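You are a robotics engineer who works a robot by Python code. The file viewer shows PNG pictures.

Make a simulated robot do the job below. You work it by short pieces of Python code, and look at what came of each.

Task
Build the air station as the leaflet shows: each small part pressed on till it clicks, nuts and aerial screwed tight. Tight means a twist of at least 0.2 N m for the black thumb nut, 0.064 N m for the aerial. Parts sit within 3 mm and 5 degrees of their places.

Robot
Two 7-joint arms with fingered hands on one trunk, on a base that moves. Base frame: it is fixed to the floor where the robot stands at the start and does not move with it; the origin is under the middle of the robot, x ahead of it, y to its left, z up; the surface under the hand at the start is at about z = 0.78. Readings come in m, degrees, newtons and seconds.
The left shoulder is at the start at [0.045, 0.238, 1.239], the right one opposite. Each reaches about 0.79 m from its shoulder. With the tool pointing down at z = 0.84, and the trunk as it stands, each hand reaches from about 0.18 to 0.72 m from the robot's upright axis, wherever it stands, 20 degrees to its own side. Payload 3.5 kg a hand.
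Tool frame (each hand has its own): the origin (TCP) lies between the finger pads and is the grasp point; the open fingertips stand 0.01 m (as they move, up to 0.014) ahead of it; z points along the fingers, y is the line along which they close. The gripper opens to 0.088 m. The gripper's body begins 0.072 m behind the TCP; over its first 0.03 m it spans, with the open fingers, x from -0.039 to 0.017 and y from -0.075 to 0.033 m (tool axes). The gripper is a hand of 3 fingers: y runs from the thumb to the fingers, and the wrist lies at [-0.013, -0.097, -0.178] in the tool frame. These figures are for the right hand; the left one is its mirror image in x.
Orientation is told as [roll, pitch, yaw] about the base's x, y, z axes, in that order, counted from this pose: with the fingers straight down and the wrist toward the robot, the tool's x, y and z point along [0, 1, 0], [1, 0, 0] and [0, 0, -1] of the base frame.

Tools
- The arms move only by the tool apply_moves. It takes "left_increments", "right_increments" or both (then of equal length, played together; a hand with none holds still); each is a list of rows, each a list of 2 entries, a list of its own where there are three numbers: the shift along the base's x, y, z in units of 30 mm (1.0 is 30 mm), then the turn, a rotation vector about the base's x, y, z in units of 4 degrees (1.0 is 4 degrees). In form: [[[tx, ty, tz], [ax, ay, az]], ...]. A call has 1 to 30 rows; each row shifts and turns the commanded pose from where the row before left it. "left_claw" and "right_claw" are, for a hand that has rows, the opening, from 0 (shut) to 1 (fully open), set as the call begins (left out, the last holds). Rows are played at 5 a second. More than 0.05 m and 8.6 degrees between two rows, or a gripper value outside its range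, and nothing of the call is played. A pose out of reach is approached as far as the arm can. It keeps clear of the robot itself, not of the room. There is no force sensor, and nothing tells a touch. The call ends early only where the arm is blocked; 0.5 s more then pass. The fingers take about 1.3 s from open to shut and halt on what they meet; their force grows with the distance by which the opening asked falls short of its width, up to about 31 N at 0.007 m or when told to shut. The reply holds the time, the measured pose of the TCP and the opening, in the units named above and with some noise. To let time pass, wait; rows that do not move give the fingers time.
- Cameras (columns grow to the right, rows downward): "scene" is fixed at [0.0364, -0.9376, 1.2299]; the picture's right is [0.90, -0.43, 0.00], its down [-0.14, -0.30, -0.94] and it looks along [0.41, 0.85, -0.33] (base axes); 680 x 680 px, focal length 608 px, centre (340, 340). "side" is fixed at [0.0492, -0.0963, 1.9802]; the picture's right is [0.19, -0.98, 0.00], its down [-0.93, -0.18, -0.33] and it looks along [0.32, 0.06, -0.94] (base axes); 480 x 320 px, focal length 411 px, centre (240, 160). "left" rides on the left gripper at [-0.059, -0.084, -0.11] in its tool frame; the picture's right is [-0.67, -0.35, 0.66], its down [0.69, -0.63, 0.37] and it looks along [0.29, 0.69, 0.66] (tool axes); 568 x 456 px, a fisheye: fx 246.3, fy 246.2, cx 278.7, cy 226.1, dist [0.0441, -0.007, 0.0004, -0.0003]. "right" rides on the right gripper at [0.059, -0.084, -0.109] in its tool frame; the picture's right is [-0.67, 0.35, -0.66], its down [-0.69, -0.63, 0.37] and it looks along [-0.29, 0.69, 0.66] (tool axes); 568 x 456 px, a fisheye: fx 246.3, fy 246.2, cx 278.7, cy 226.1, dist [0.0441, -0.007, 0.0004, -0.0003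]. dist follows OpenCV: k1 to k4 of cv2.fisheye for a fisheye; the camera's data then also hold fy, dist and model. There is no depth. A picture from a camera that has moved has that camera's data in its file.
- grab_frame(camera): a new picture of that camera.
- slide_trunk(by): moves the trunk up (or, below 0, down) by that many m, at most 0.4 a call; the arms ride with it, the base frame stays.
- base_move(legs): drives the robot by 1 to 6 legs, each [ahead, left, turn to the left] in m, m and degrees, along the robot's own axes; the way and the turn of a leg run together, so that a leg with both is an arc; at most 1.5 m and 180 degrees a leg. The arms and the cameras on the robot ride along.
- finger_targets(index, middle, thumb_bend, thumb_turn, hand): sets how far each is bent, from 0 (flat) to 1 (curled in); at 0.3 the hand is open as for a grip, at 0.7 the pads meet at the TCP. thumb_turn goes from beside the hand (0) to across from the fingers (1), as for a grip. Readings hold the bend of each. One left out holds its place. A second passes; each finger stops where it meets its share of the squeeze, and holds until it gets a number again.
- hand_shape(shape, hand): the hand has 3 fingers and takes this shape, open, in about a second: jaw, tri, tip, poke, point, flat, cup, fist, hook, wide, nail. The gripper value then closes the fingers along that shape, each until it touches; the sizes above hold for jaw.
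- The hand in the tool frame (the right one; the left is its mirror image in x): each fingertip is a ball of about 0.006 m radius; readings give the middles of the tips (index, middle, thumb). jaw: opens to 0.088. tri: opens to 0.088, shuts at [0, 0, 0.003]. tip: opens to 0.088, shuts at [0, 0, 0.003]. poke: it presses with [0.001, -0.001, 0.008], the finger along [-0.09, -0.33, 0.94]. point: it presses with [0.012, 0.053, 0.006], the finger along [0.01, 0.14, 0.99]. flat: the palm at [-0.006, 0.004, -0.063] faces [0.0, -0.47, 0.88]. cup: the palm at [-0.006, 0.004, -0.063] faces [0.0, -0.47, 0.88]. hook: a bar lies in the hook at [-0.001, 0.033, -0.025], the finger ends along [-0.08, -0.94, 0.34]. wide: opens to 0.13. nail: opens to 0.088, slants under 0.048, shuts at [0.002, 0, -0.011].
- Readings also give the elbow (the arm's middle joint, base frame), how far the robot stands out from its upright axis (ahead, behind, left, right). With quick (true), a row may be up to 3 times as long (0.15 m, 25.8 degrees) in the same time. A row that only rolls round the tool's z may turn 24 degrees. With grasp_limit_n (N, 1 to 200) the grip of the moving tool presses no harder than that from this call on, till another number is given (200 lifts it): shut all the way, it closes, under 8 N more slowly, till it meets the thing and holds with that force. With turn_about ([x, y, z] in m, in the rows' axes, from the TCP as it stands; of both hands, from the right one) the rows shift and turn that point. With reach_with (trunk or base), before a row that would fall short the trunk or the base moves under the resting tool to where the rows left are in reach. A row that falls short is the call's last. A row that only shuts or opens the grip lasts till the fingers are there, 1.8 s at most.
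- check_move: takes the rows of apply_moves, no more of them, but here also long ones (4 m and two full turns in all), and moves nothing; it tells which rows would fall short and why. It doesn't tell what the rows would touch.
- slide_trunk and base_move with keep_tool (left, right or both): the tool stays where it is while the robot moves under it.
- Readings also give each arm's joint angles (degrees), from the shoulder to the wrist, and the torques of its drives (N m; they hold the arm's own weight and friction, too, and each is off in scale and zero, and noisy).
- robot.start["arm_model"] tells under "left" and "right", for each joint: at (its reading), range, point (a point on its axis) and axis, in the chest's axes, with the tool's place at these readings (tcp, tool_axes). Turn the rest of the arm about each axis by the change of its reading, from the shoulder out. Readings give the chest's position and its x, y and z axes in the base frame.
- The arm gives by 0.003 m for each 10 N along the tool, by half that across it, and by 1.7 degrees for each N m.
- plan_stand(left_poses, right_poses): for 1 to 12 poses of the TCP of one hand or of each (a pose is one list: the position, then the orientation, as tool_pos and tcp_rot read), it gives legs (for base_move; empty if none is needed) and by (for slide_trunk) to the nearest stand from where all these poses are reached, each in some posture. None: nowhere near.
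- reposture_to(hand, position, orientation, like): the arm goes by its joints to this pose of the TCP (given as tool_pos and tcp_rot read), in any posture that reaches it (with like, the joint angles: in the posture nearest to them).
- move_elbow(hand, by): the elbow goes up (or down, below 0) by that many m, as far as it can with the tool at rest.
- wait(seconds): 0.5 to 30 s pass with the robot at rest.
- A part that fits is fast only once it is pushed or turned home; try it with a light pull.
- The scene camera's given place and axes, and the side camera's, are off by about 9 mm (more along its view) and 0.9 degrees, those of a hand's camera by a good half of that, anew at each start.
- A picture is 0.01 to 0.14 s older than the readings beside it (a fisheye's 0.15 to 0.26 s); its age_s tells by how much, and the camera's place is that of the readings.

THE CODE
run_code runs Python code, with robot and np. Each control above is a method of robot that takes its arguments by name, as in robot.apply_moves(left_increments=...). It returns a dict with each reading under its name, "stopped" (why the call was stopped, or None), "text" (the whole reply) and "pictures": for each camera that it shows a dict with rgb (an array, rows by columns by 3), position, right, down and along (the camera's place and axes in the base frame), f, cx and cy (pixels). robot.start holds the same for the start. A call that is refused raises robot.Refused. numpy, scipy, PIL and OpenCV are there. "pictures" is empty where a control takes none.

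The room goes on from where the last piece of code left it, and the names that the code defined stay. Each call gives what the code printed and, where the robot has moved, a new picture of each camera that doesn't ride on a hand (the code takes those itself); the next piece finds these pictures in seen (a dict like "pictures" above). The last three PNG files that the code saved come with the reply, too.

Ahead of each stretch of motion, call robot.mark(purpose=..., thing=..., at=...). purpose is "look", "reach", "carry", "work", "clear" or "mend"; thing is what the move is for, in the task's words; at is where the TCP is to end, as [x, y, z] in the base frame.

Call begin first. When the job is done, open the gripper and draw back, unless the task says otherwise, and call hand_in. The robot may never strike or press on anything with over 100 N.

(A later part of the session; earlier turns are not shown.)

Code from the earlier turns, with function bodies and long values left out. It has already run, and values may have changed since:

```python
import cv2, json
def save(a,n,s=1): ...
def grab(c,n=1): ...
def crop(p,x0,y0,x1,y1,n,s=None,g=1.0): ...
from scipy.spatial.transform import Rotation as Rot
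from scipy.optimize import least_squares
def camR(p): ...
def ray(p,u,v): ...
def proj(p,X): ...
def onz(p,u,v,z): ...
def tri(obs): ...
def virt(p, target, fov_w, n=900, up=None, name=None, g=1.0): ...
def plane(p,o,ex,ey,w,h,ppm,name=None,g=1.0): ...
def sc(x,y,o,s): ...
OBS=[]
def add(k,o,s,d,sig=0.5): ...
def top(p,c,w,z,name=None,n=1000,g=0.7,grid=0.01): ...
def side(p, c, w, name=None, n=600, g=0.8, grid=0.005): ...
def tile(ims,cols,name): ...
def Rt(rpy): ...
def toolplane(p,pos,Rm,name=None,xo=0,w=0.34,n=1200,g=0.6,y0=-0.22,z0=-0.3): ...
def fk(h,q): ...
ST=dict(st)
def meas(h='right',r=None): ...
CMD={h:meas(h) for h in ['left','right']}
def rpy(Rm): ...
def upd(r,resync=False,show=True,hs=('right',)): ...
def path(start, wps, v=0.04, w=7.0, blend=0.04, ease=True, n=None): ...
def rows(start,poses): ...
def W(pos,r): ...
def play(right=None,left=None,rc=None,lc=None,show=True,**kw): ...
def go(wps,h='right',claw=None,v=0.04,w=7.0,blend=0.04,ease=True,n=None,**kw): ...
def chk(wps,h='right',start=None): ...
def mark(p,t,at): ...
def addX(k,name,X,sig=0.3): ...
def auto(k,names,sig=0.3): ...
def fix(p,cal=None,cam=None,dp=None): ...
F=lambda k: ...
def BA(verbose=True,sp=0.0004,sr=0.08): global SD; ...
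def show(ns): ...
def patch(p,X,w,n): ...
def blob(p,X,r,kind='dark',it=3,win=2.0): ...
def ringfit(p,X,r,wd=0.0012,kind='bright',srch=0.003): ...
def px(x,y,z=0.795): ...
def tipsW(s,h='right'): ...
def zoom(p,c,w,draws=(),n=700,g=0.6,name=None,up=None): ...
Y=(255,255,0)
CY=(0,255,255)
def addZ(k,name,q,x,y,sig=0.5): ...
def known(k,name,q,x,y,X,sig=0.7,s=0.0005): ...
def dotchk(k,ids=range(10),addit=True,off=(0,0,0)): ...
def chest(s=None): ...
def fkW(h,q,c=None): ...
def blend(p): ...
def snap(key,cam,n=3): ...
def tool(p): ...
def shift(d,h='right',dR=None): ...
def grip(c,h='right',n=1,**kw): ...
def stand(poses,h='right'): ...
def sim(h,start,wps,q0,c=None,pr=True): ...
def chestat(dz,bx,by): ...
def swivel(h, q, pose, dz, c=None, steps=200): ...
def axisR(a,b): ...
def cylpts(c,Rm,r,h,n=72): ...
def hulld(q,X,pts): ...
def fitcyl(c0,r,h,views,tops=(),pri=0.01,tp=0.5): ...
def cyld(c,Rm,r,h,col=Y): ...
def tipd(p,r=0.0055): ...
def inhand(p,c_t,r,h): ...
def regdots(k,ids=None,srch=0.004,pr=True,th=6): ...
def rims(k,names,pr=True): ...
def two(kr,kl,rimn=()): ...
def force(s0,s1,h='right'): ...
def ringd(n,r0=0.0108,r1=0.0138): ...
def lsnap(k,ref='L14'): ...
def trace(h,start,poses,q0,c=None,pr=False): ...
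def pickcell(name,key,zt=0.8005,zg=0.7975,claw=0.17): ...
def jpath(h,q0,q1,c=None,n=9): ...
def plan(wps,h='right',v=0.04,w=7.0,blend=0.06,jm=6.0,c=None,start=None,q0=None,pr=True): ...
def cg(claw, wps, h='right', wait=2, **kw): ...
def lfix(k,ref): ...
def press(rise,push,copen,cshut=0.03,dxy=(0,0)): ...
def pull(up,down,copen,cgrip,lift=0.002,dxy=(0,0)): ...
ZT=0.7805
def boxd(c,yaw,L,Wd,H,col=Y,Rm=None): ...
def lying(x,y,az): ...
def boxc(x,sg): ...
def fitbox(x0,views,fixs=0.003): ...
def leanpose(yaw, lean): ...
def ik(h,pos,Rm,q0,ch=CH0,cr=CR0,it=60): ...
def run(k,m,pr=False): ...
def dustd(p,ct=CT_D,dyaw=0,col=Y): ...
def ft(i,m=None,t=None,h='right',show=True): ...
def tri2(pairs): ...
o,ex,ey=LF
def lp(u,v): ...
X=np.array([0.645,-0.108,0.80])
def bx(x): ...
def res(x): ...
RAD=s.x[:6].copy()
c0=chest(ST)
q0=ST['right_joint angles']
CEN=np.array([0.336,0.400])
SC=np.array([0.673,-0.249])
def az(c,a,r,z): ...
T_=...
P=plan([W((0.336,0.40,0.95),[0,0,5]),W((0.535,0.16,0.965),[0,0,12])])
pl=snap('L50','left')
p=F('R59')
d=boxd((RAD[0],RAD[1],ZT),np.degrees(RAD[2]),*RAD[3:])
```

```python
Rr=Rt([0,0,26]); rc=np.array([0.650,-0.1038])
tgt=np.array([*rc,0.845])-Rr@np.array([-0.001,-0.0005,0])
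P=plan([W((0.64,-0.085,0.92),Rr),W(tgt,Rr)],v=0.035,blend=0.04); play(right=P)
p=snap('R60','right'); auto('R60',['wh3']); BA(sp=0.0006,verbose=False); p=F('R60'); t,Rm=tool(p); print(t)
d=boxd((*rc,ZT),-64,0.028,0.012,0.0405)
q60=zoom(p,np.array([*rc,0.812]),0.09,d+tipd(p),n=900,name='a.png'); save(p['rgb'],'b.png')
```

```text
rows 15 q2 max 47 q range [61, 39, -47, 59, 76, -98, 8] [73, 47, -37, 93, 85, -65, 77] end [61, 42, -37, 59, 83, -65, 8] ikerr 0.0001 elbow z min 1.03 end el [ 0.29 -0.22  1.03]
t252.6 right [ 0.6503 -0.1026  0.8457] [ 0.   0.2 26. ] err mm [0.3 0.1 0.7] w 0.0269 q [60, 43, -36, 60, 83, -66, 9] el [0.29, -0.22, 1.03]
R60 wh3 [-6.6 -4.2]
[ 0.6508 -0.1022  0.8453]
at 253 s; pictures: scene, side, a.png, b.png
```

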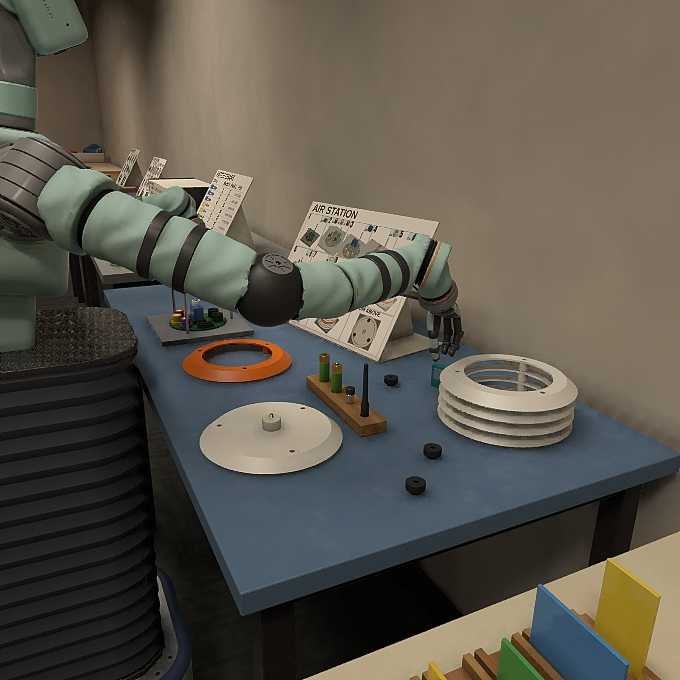

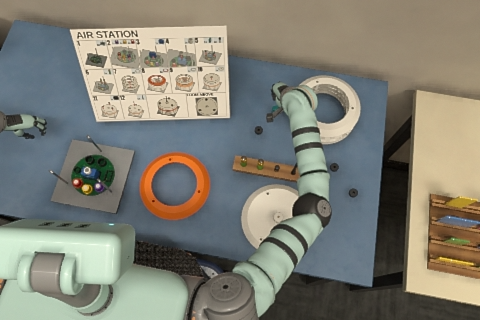

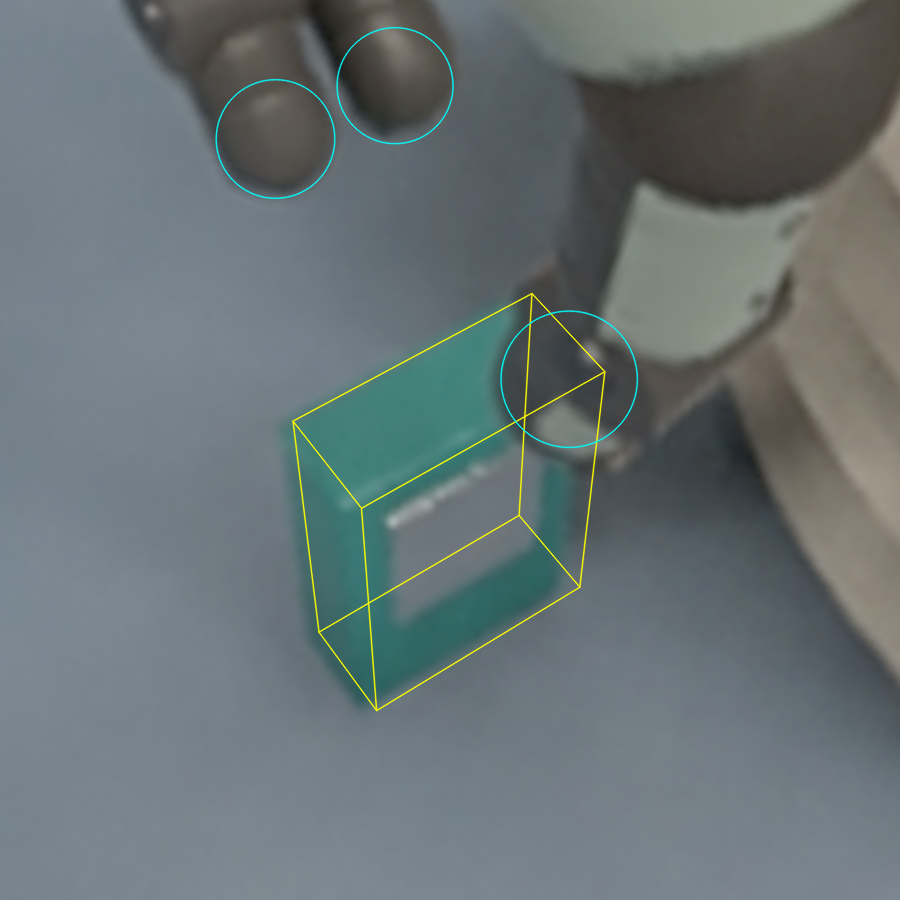

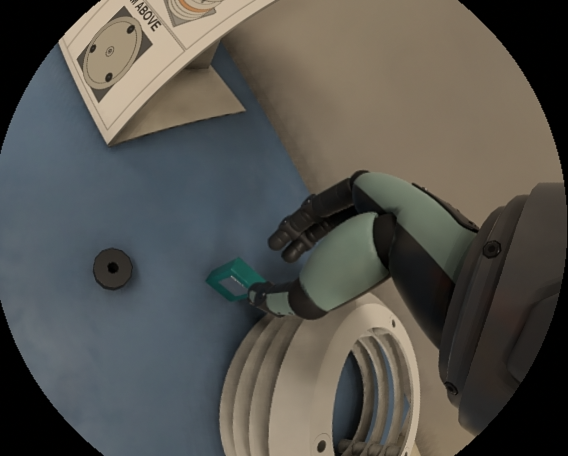

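```python
OBS[:]=[o_ for o_ in OBS if not(o_[0]=='R60')]; auto('R60',['nut1']); BA(sp=0.0006,verbose=False)
pts=np.array([(283,424),(349,512),(364,712),(308,638),(566,590)],float)
rays=[ray(q60,*u) for u in pts]
p=F('R60'); t,Rm=tool(p); qn=zoom(p,np.array([*rc,0.812]),0.09,n=900)
# carry the clicked pixels over to the re-registered picture
raw=[proj(fixold,q60['position']+r_) for r_ in rays] if False else None
x=fitbox([*rc,-64,0.028,0.012,0.0405],[(q60,pts)],fixs=0.0004) if False else None
def res(x):
    U=proj(q60,bx(np.array([x[0],x[1],np.radians(x[2]),0.028,0.012,x[3]])))
    return np.concatenate([U[np.argmin(np.linalg.norm(U-pt,axis=1))]-pt for pt in pts]+[[(x[3]-0.040)/0.0005]])
s=least_squares(res,[*rc,-64,0.04],x_scale=[.001,.001,2,.001]); print(s.x,s.fun.round(0))
t_old=np.array([0.6508,-0.1022,0.8453]); rel=(np.array([s.x[0],s.x[1],ZT+s.x[3]])-t_old); print('top centre rel',rel,rel@Rm, t)
```

```text
R60 nut1 [1.1 0.8]
[  0.6498  -0.1026 -63.6826   0.0405] [-3.  1. -1. -0.  2.  2. -0. -3.  3. -1.  1.]
top centre rel [-0.001  -0.0004 -0.0243] [ 0.0001 -0.001   0.0243] [ 0.65   -0.1027  0.8453]
at 253 s; pictures: none, as the robot has not moved
```

```python
dd=Rm@np.array([0.001,-0.001,0.030])
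cg(0.24,[shift(dd)],wait=0,v=0.012); 
grip(0.117); print(ST['right_bend'],ST['right_fingertips'])
p=snap('R61','right'); t,Rm=tool(p)
def boxt(p,c_t,L,Wd,H,yaw=0,col=Y):
    t,Rm=tool(p); return boxd(t+Rm@np.array(c_t),rpy(Rm)[2]+90+yaw,L,Wd,H,col)
zoom(p,t+[0,0,-0.012],0.08,boxt(p,(-0.001,0,0.0345),0.028,0.012,0.0405)+tipd(p),n=800,name='a.png');
```

```text
t254.1 right [ 0.6482 -0.1022  0.8145] [ 0.   0.2 25.9] err mm [-0.4  0.1 -0.5] w 0.0191 q [59, 41, -37, 58, 81, -62, 6] el [0.28, -0.22, 1.01]
t255.4 right [ 0.6484 -0.1023  0.8146] [ 0.   0.2 25.9] err mm [-0.2 -0.  -0.4] w 0.0115 q [59, 41, -37, 58, 81, -62, 6] el [0.28, -0.22, 1.01]
[0.68, 0.66, 0.65, 1.0] [[0.0044, 0.0099, 0.0029], [-0.0085, 0.0109, 0.0021], [-0.0003, -0.01, 0.0007]]
at 255 s; pictures: scene, side, a.png
```

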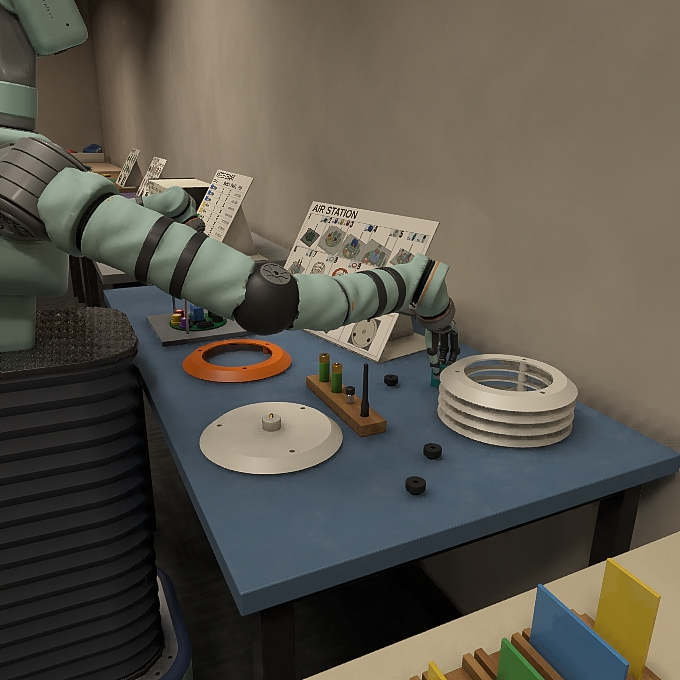

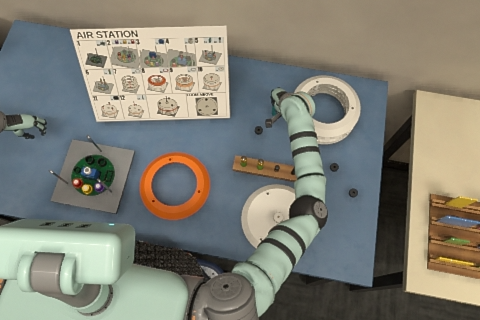

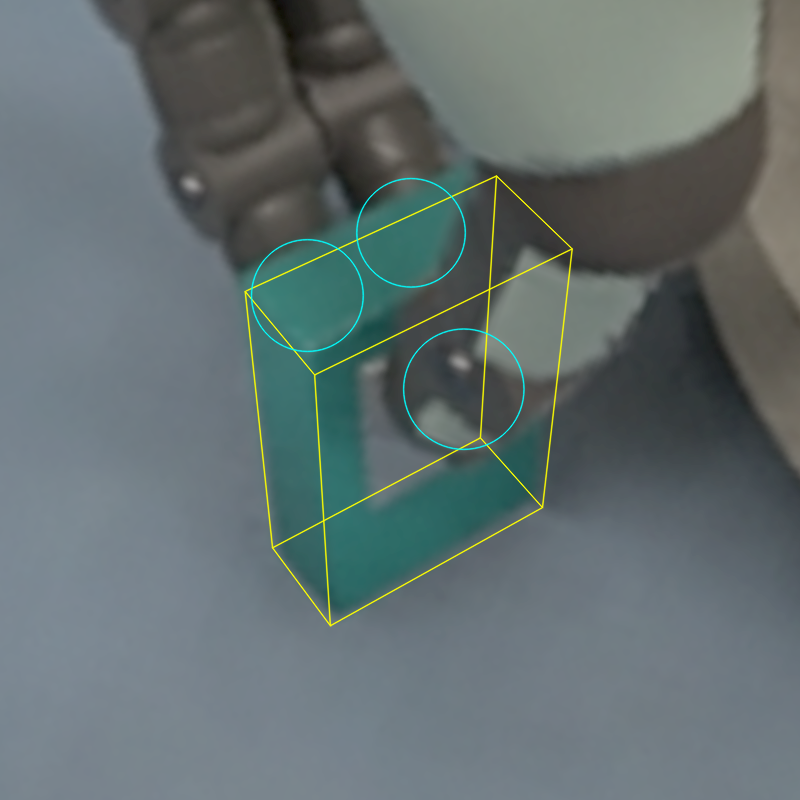

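```python
mark('carry','radio module',(0.341,0.351,0.833))
R90=Rt([0,0,90])
P=plan([shift([0,0,0.075]),W((0.50,0.10,0.97),[0,0,55]),W((0.341,0.351,0.97),R90)],v=0.04,blend=0.05); play(right=P)
pr,pl=two('R62','L51'); t,Rm=tool(pr); print(t,ST['right_bend'])
zoom(pr,t+[0,0,-0.012],0.08,boxt(pr,(-0.001,0,0.0345),0.028,0.012,0.0405)+tipd(pr),n=800,name='a.png'); tile([pr['rgb'],pl['rgb']],2,'b.png')
```

```text
rows 19 q2 max 48 q range [59, 8, -55, 57, 81, -88, 6] [82, 48, -36, 104, 95, -62, 34] end [82, 8, -55, 92, 95, -87, 27] ikerr 0.0000 elbow z min 1.02 end el [ 0.33 -0.02  1.06]
t259.9 right [0.3406 0.3509 0.9687] [ 0.1  0.  90. ] err mm [-0.4 -0.1 -1.3] w 0.0089 q [82, 9, -55, 93, 95, -86, 28] el [0.33, -0.02, 1.06]
R62 6 dots [-0.7167  1.6   ]
L51 5 dots [ 0.34 -0.54]
[0.3402 0.3498 0.9688] [0.65, 0.64, 0.66, 1.0]
at 260 s; pictures: scene, side, a.png, b.png
```

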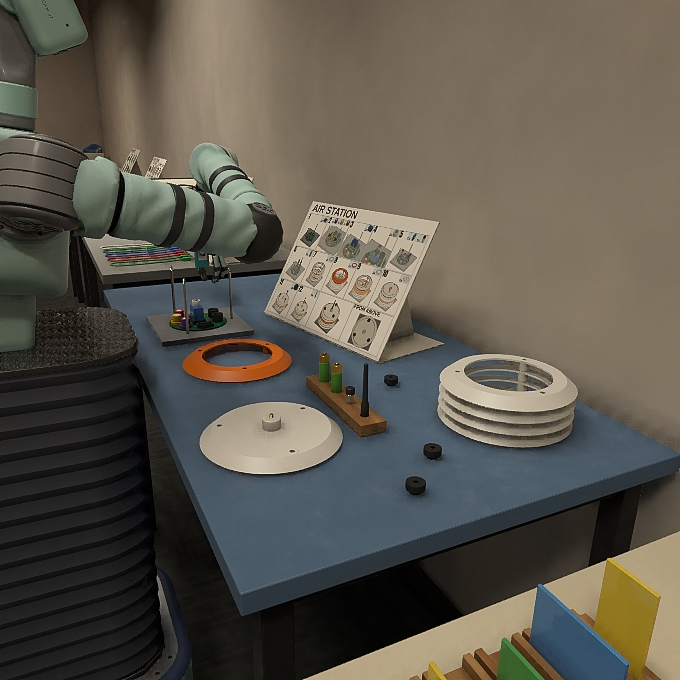

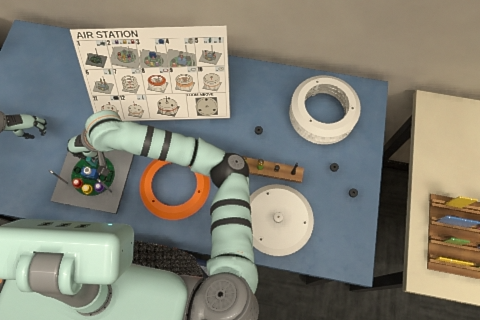

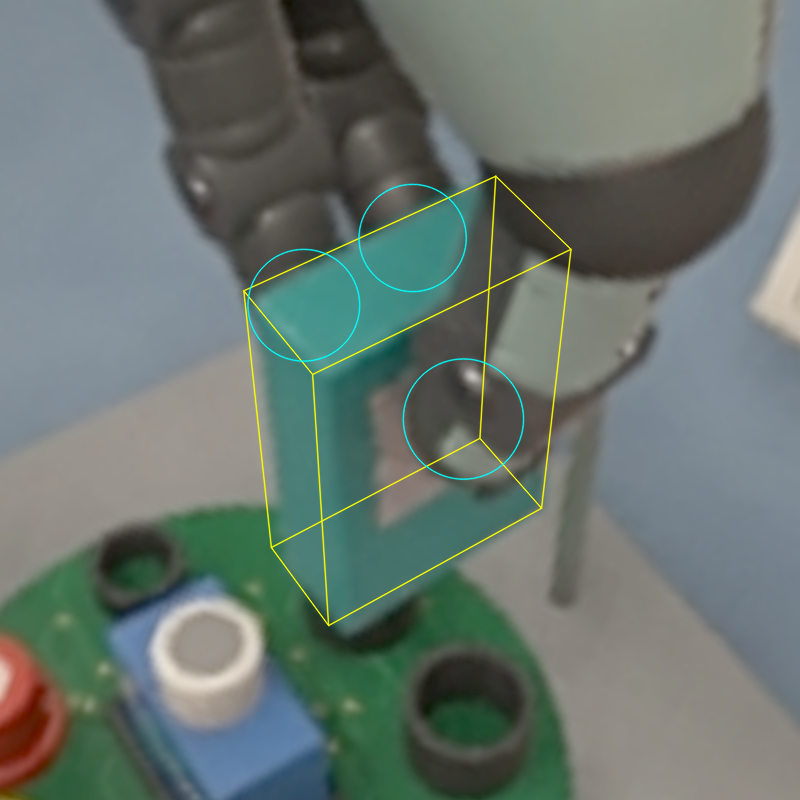

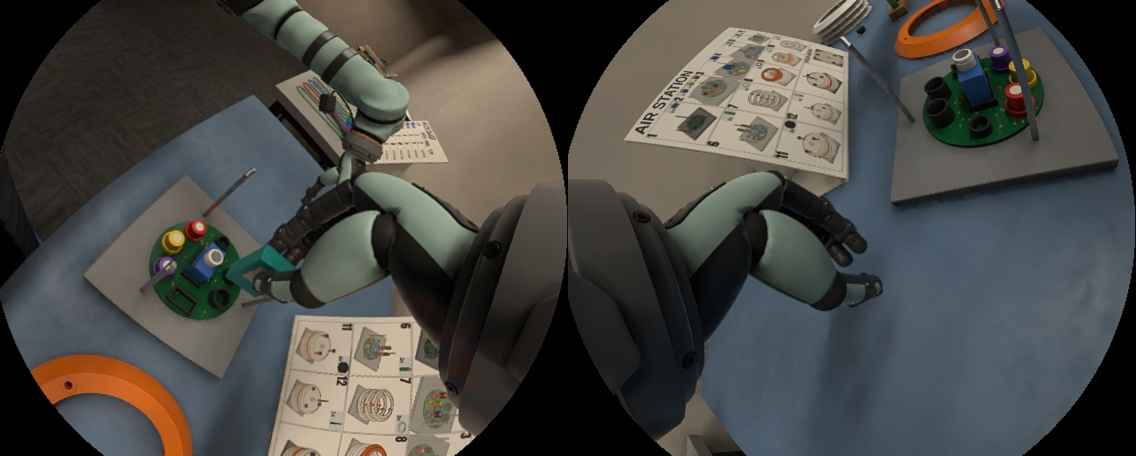

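```python
go([W((0.3405,0.3522,0.850),R90)],v=0.028)
snap('R63','right'); pl=lsnap('L52','L51'); o_=regdots('R63',pr=False); print(len(o_)); BA(sp=0.0006,verbose=False)
pr=F('R63'); pl=F('L52'); t,Rm=tool(pr); print(t,ST['right_bend'])
SR=np.array([0.341,0.3512,0.7975])
d=boxt(pr,(-0.001,-0.001,0.0355),0.028,0.012,0.0405)+boxd(SR,0,0.035,0.019,0.008,CY)
qa=zoom(pr,np.array([0.341,0.351,0.825]),0.08,d,n=780); qb=zoom(pl,np.array([0.341,0.351,0.825]),0.08,d,n=780)
tile([qa['im'],qb['im']],2,'a.png')
```

```text
t261.7 right [0.3397 0.3528 0.8486] [ 0.  0. 90.] err mm [-0.8  0.6 -1.4] w 0.0097 q [68, 6, -62, 88, 80, -76, 16] el [0.31, -0.03, 0.99]
1
[0.3402 0.3522 0.8486] [0.66, 0.64, 0.66, 1.0]
at 262 s; pictures: scene, side, a.png
```

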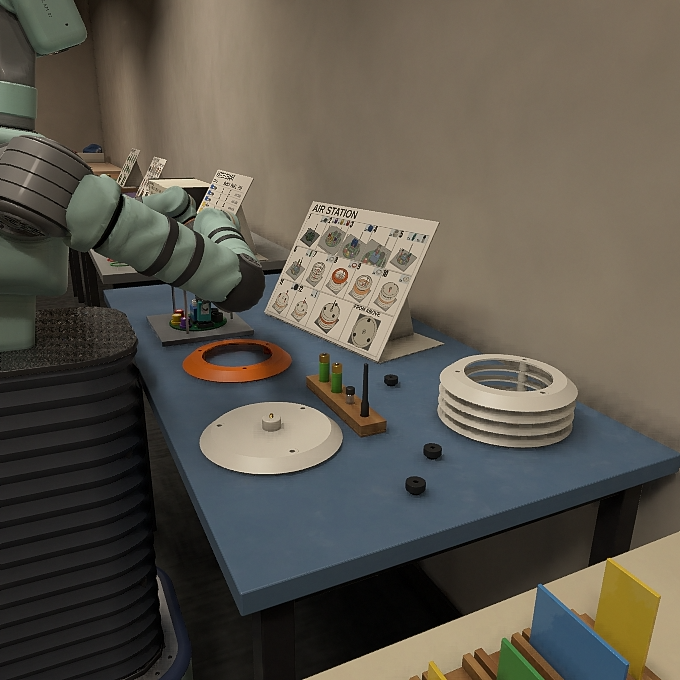

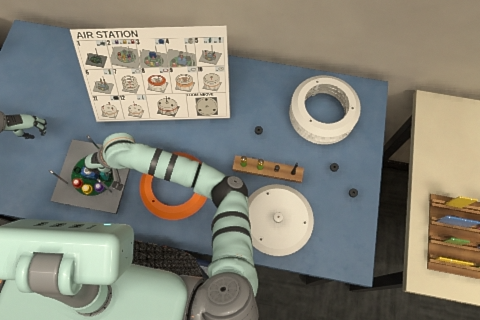

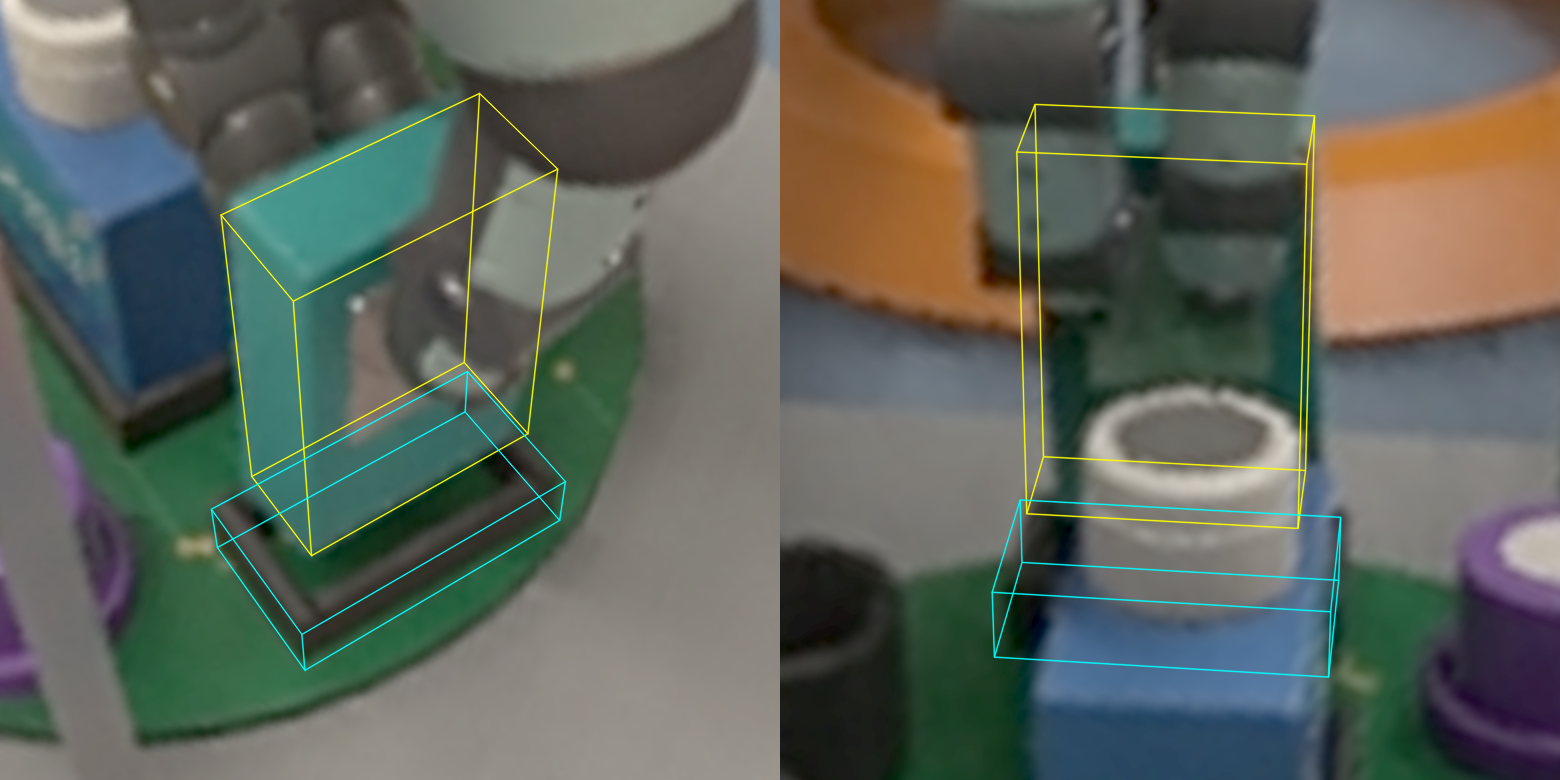

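```python
qa=zoom(pr,np.array([0.341,0.351,0.825]),0.065,n=780,g=0.5); qb=zoom(pl,np.array([0.341,0.351,0.830]),0.065,n=780,g=0.45)
def gridim(im,st=50):
    im=im.copy()
    for i in range(0,im.shape[1],st):
        for j in range(0,im.shape[0],st): cv2.drawMarker(im,(i,j),(255,255,0),cv2.MARKER_CROSS,5 if (i%100 or j%100) else 9,1)
    return im
tile([qa['im'],qb['im']],2,'a.png')
```

```text
at 262 s; pictures: a.png
```

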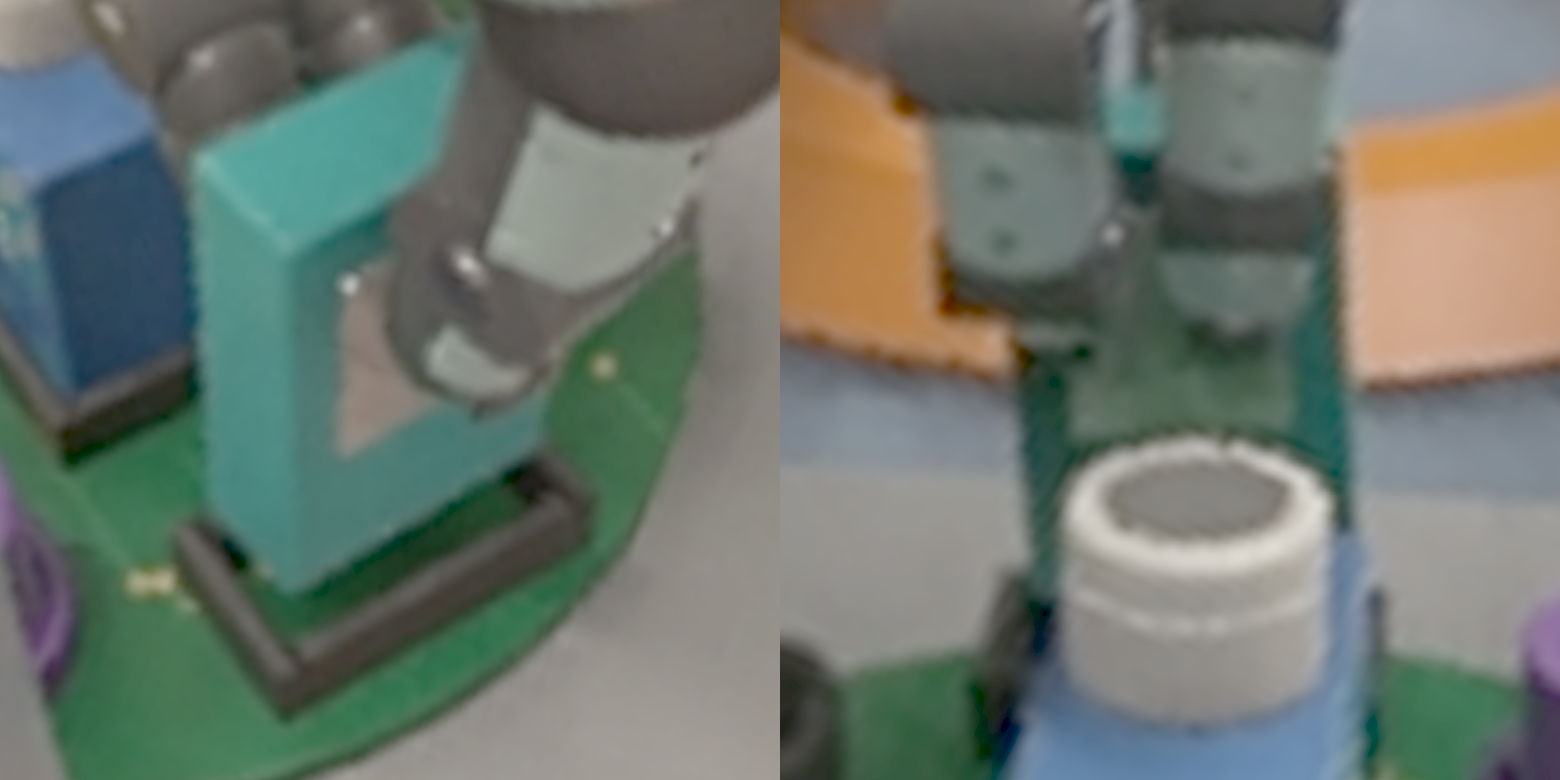

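```python
SGN=np.array([[a,b,z] for a in(-1,1) for b in(-1,1) for z in(0,1)],float)
def box6(x,dims): return x[:3]+(SGN*[dims[0]/2,dims[1]/2,dims[2]])@Rot.from_rotvec(np.radians(x[3:6])).as_matrix().T
def fit6(x0,dims,corn,sil,sig0=(.005,.005,.005,8,8,8),sd=0.0004):
    x0=np.array(x0,float); cs=[]
    for q,pts in corn:
        U=proj(q,box6(x0,dims))
        for pt in pts: cs.append((q,np.argmin(np.linalg.norm(U-pt,axis=1)),np.array(pt)))
    def res(x):
        C=box6(x,x[6:]); out=[]
        for q,j,pt in cs: out+=list((proj(q,C[j])-pt)/5)
        for q,pts in sil: out+=list(hulld(q,C,np.array(pts,float))/3)
        return np.array(out+list((x[:6]-x0)/sig0)+list((x[6:]-dims)/sd))
    s=least_squares(res,np.concatenate([x0,dims]),x_scale=[.001]*3+[1]*3+[.001]*3); print(s.x.round(4),s.fun.round(1)); return s.x
xr=fit6([0.340,0.351,0.814,0,0,0],(0.028,0.012,0.040),[(qa,[(190,158),(286,260),(292,597),(208,510),(538,449)])],
  [(qa,[(196,250),(204,430),(320,88),(440,30),(400,535),(500,474),(547,400)]),(qb,[(232,350),(241,480),(247,580),(562,180),(570,350),(577,500),(352,85)])])
xs=fit6([0.341,0.3512,0.7975,0,0,0],(0.035,0.019,0.008),[(qa,[(172,527),(293,680),(290,720),(595,495),(592,540)])],[(qa,[(230,642),(420,645),(540,570),(570,462)]),(qb,[(205,620),(193,700),(606,610),(605,680)])],sig0=(.005,.005,.0005,.1,.1,3))
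dr=boxd(xr[:3],0,*xr[6:],Y,Rot.from_rotvec(np.radians(xr[3:6])).as_matrix())+boxd(xs[:3],xs[5],*xs[6:],CY)
tile([zoom(pr,np.array([0.341,0.351,0.825]),0.065,dr,n=780,g=0.5)['im'],zoom(pl,np.array([0.341,0.351,0.830]),0.065,dr,n=780,g=0.45)['im']],2,'a.png')
```

```text
[ 0.3389  0.3499  0.8152 -2.0647  3.6038  4.6618  0.0275  0.012   0.0402] [-1.   0.   0.2 -1.1 -0.2  1.  -0.2  0.   0.8 -0.6 -1.7 -0.7  1.2  1.   0.2  0.5 -0.3 -1.3 -0.   1.3  0.6  0.7  0.7 -0.9 -0.2 -0.2  0.2 -0.3  0.5
  0.6 -1.3 -0.1  0.4]
[ 0.3402  0.3511  0.7993 -0.0005  0.0123  1.1942  0.0341  0.0188  0.0082] [-1.4  0.9 -2.5  0.6 -1.1  1.8  0.1 -0.4 -0.7  0.5 -2.9 -0.2 -0.6  0.8 -1.1 -1.3  2.1  2.7 -0.2 -0.   3.5 -0.   0.1  0.4 -2.2 -0.4  0.4]
at 262 s; pictures: a.png
```

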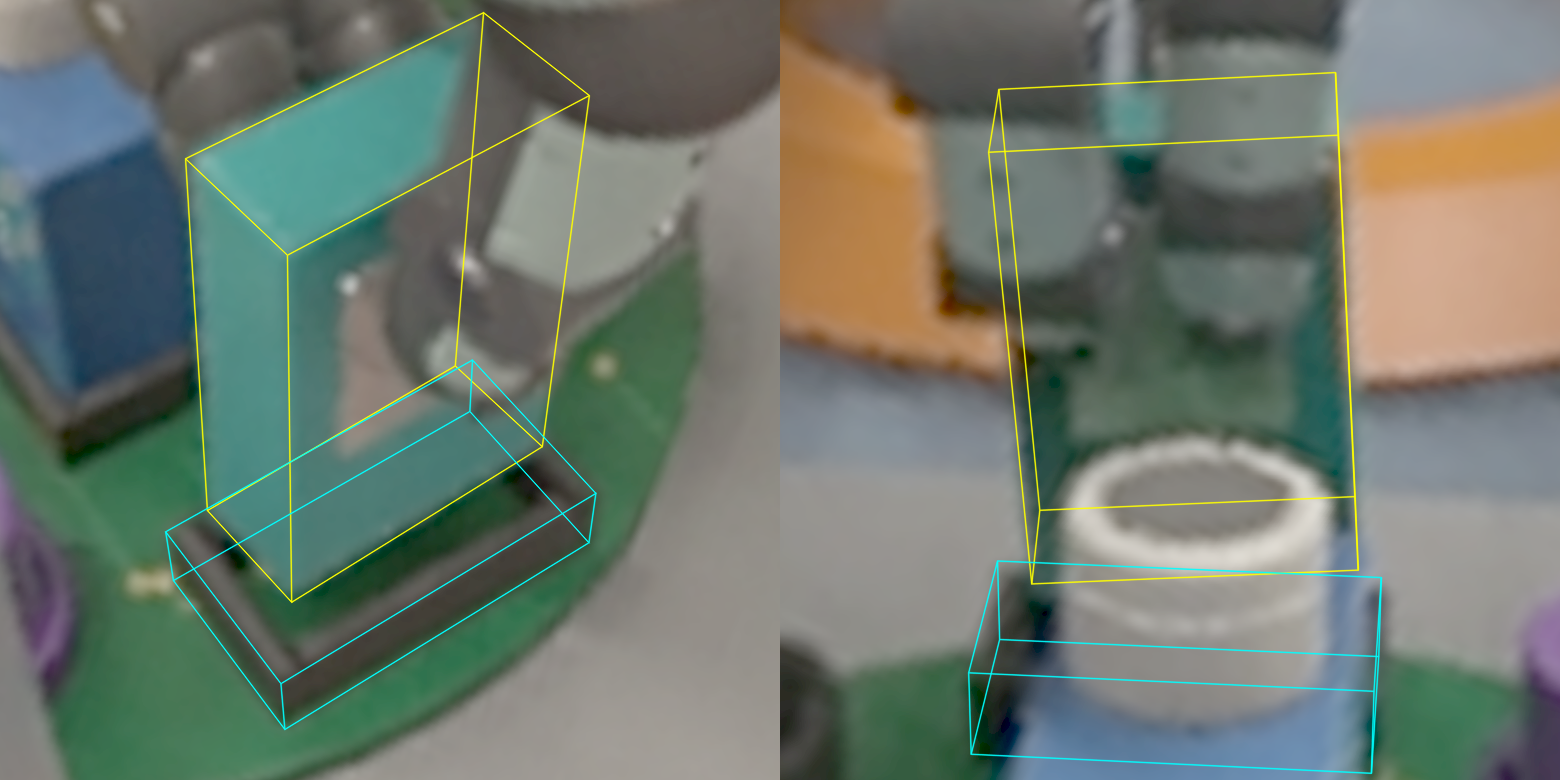

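```python
def about(c_now,c_new,rv,t_now,h='right'):
    # turn the hand by rv about the held thing's point c_now and bring that point to c_new
    dR=Rot.from_rotvec(np.radians(rv)).as_matrix(); tn=np.array(c_new)+dR@(t_now-np.array(c_now))
    return (CMD[h][0]+tn-t_now, dR@CMD[h][1])
go([about(xr[:3],(0.3403,0.3511,0.8105),(2.0,-3.6,-3.8),t)],v=0.004,w=2.5,ease=False)
snap('R64','right'); pl=lsnap('L53','L51'); pr=F('R64'); t,Rm=tool(pr); print(ST['right_bend'])
d=boxd((0.3403,0.3511,0.8105),0.8,0.0275,0.012,0.0402)+boxd(xs[:3],xs[5],*xs[6:],CY)
qa=zoom(pr,np.array([0.341,0.351,0.822]),0.065,d,n=780,g=0.5); qb=zoom(pl,np.array([0.341,0.351,0.826]),0.065,d,n=780,g=0.45)
tile([qa['im'],qb['im']],2,'a.png')
```

```text
t262.8 right [0.3397 0.3523 0.8462] [-3.3 -2.  86.2] err mm [-0.2  0.1  0.8] w 0.0087 q [66, 6, -63, 92, 72, -74, 22] el [0.3, -0.03, 0.98]
[0.66, 0.64, 0.66, 1.0]
at 263 s; pictures: scene, side, a.png
```

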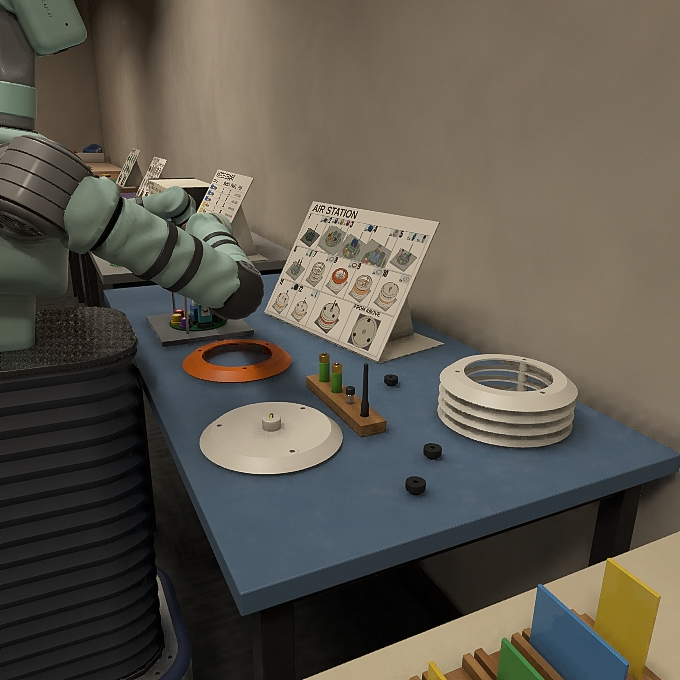

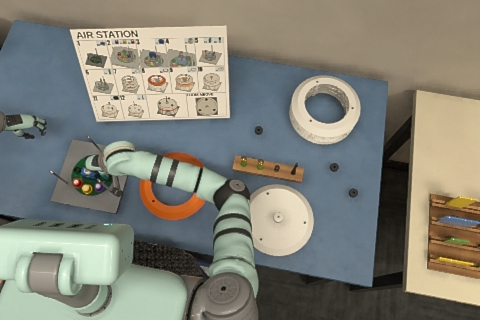

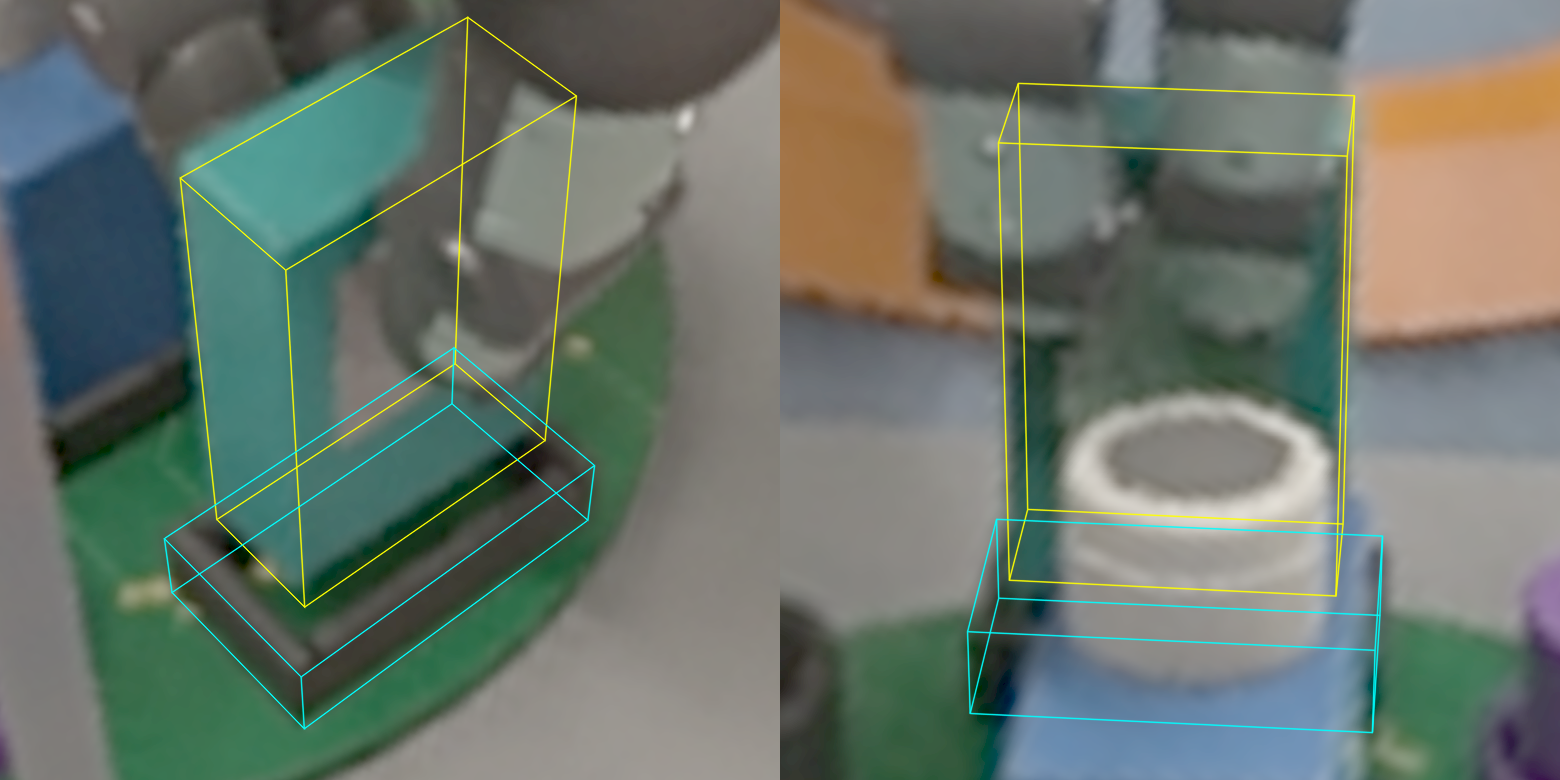

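```python
snap('R64','right'); pl=lsnap('L53','L51'); pr=F('R64'); t,Rm=tool(pr); print(t)
qa=zoom(pr,np.array([0.341,0.351,0.822]),0.065,d,n=780,g=0.5); qb=zoom(pl,np.array([0.341,0.351,0.826]),0.065,d,n=780,g=0.45)
tile([qa['im'],qb['im']],2,'a.png')
```

```text
[0.3392 0.3524 0.8461]
at 263 s; pictures: a.png
```

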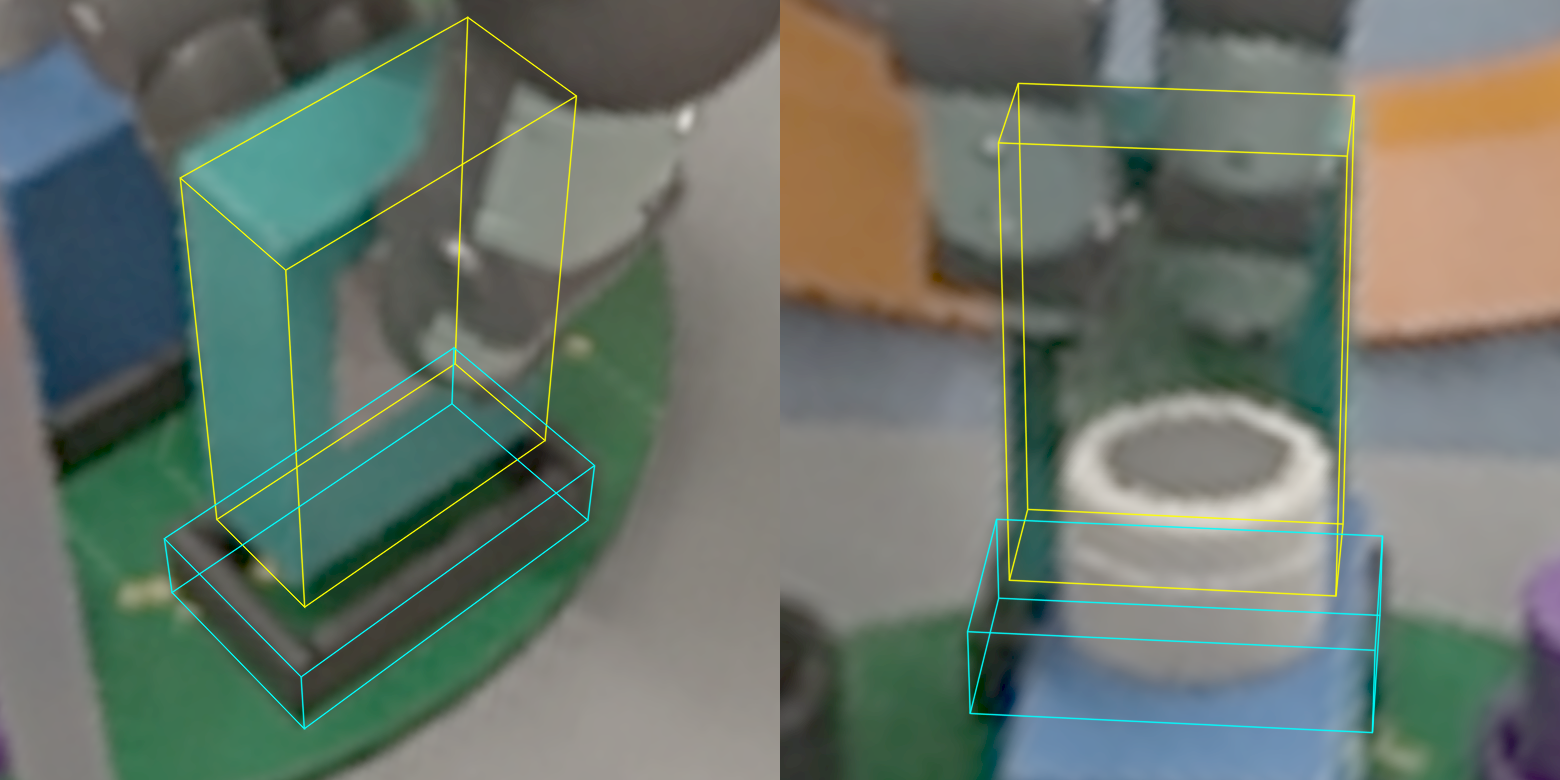

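```python
s0=dict(ST)
go([shift([0,0,-0.0105])],v=0.003); print(force(s0,ST).round(1),ST['right_bend'])
snap('R65','right'); pl=lsnap('L54','L51'); pr=F('R65'); t,Rm=tool(pr)
d=boxd((0.3403,0.3511,0.8000),0.8,0.0275,0.012,0.0402)+boxd(xs[:3],xs[5],*xs[6:],CY)
qa=zoom(pr,np.array([0.341,0.351,0.818]),0.065,d,n=780,g=0.5); qb=zoom(pl,np.array([0.341,0.351,0.826]),0.065,d,n=780,g=0.45)
tile([qa['im'],qb['im']],2,'a.png')
```

```text
t265.0 right [0.3389 0.3516 0.8362] [-3.4 -2.  86.4] err mm [-1.  -0.6  1.3] w 0.0086 q [65, 6, -64, 91, 71, -73, 21] el [0.29, -0.03, 0.98]
[0.6 1.5 1.3] [0.66, 0.64, 0.66, 1.0]
at 265 s; pictures: scene, side, a.png
```

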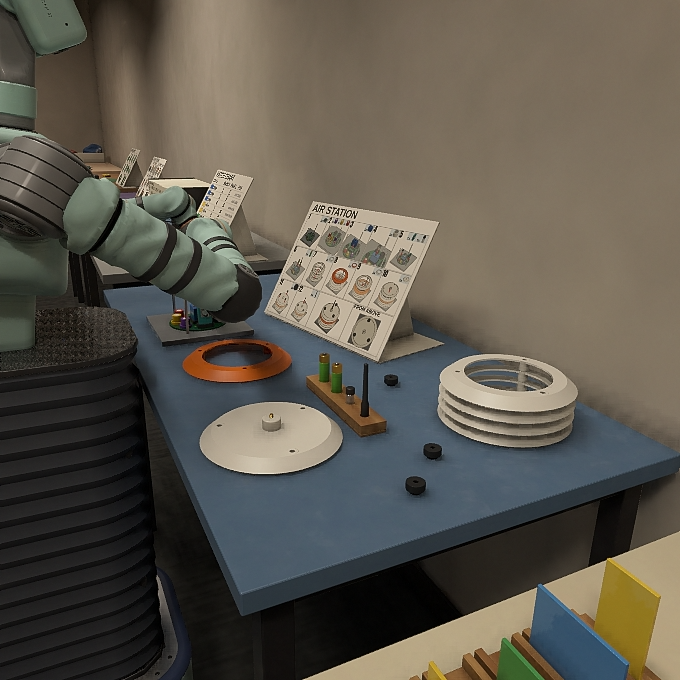

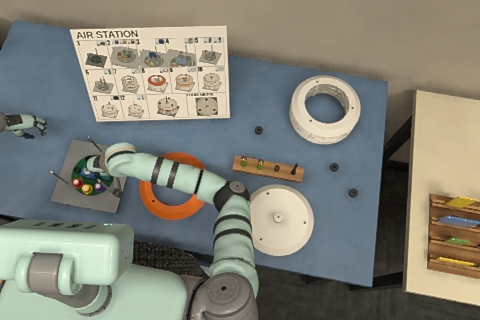

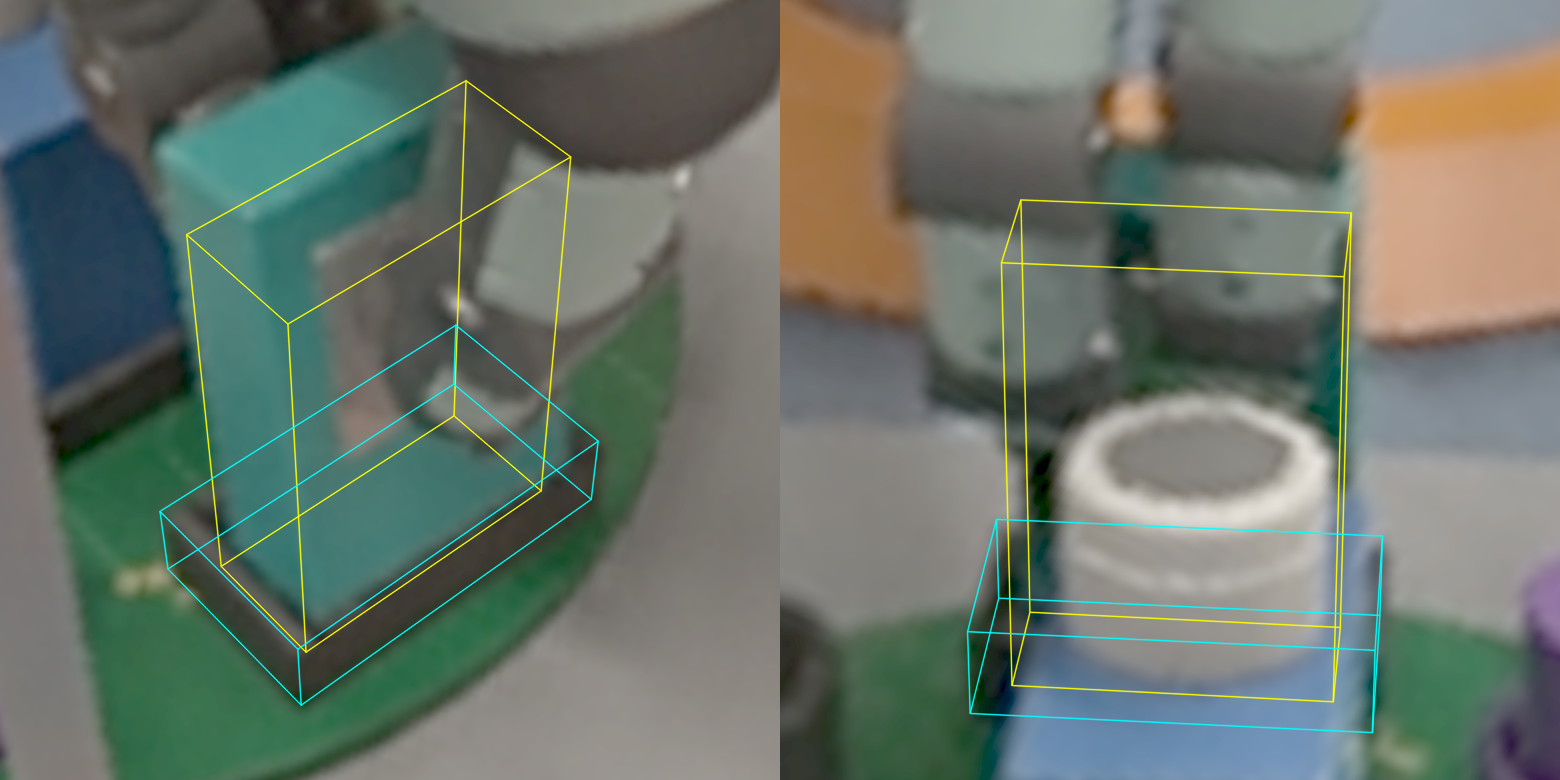

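```python
qa=zoom(pr,np.array([0.341,0.351,0.822]),0.065,n=780,g=0.5); qb=zoom(pl,np.array([0.341,0.351,0.826]),0.065,n=780,g=0.45)
ps=snap('S65','scene',5); qs=zoom(ps,np.array([0.341,0.351,0.822]),0.12,n=600)
tile([qa['im'],qb['im']],2,'a.png'); save(qs['im'],'b.png')
```

```text
at 265 s; pictures: a.png, b.png
```

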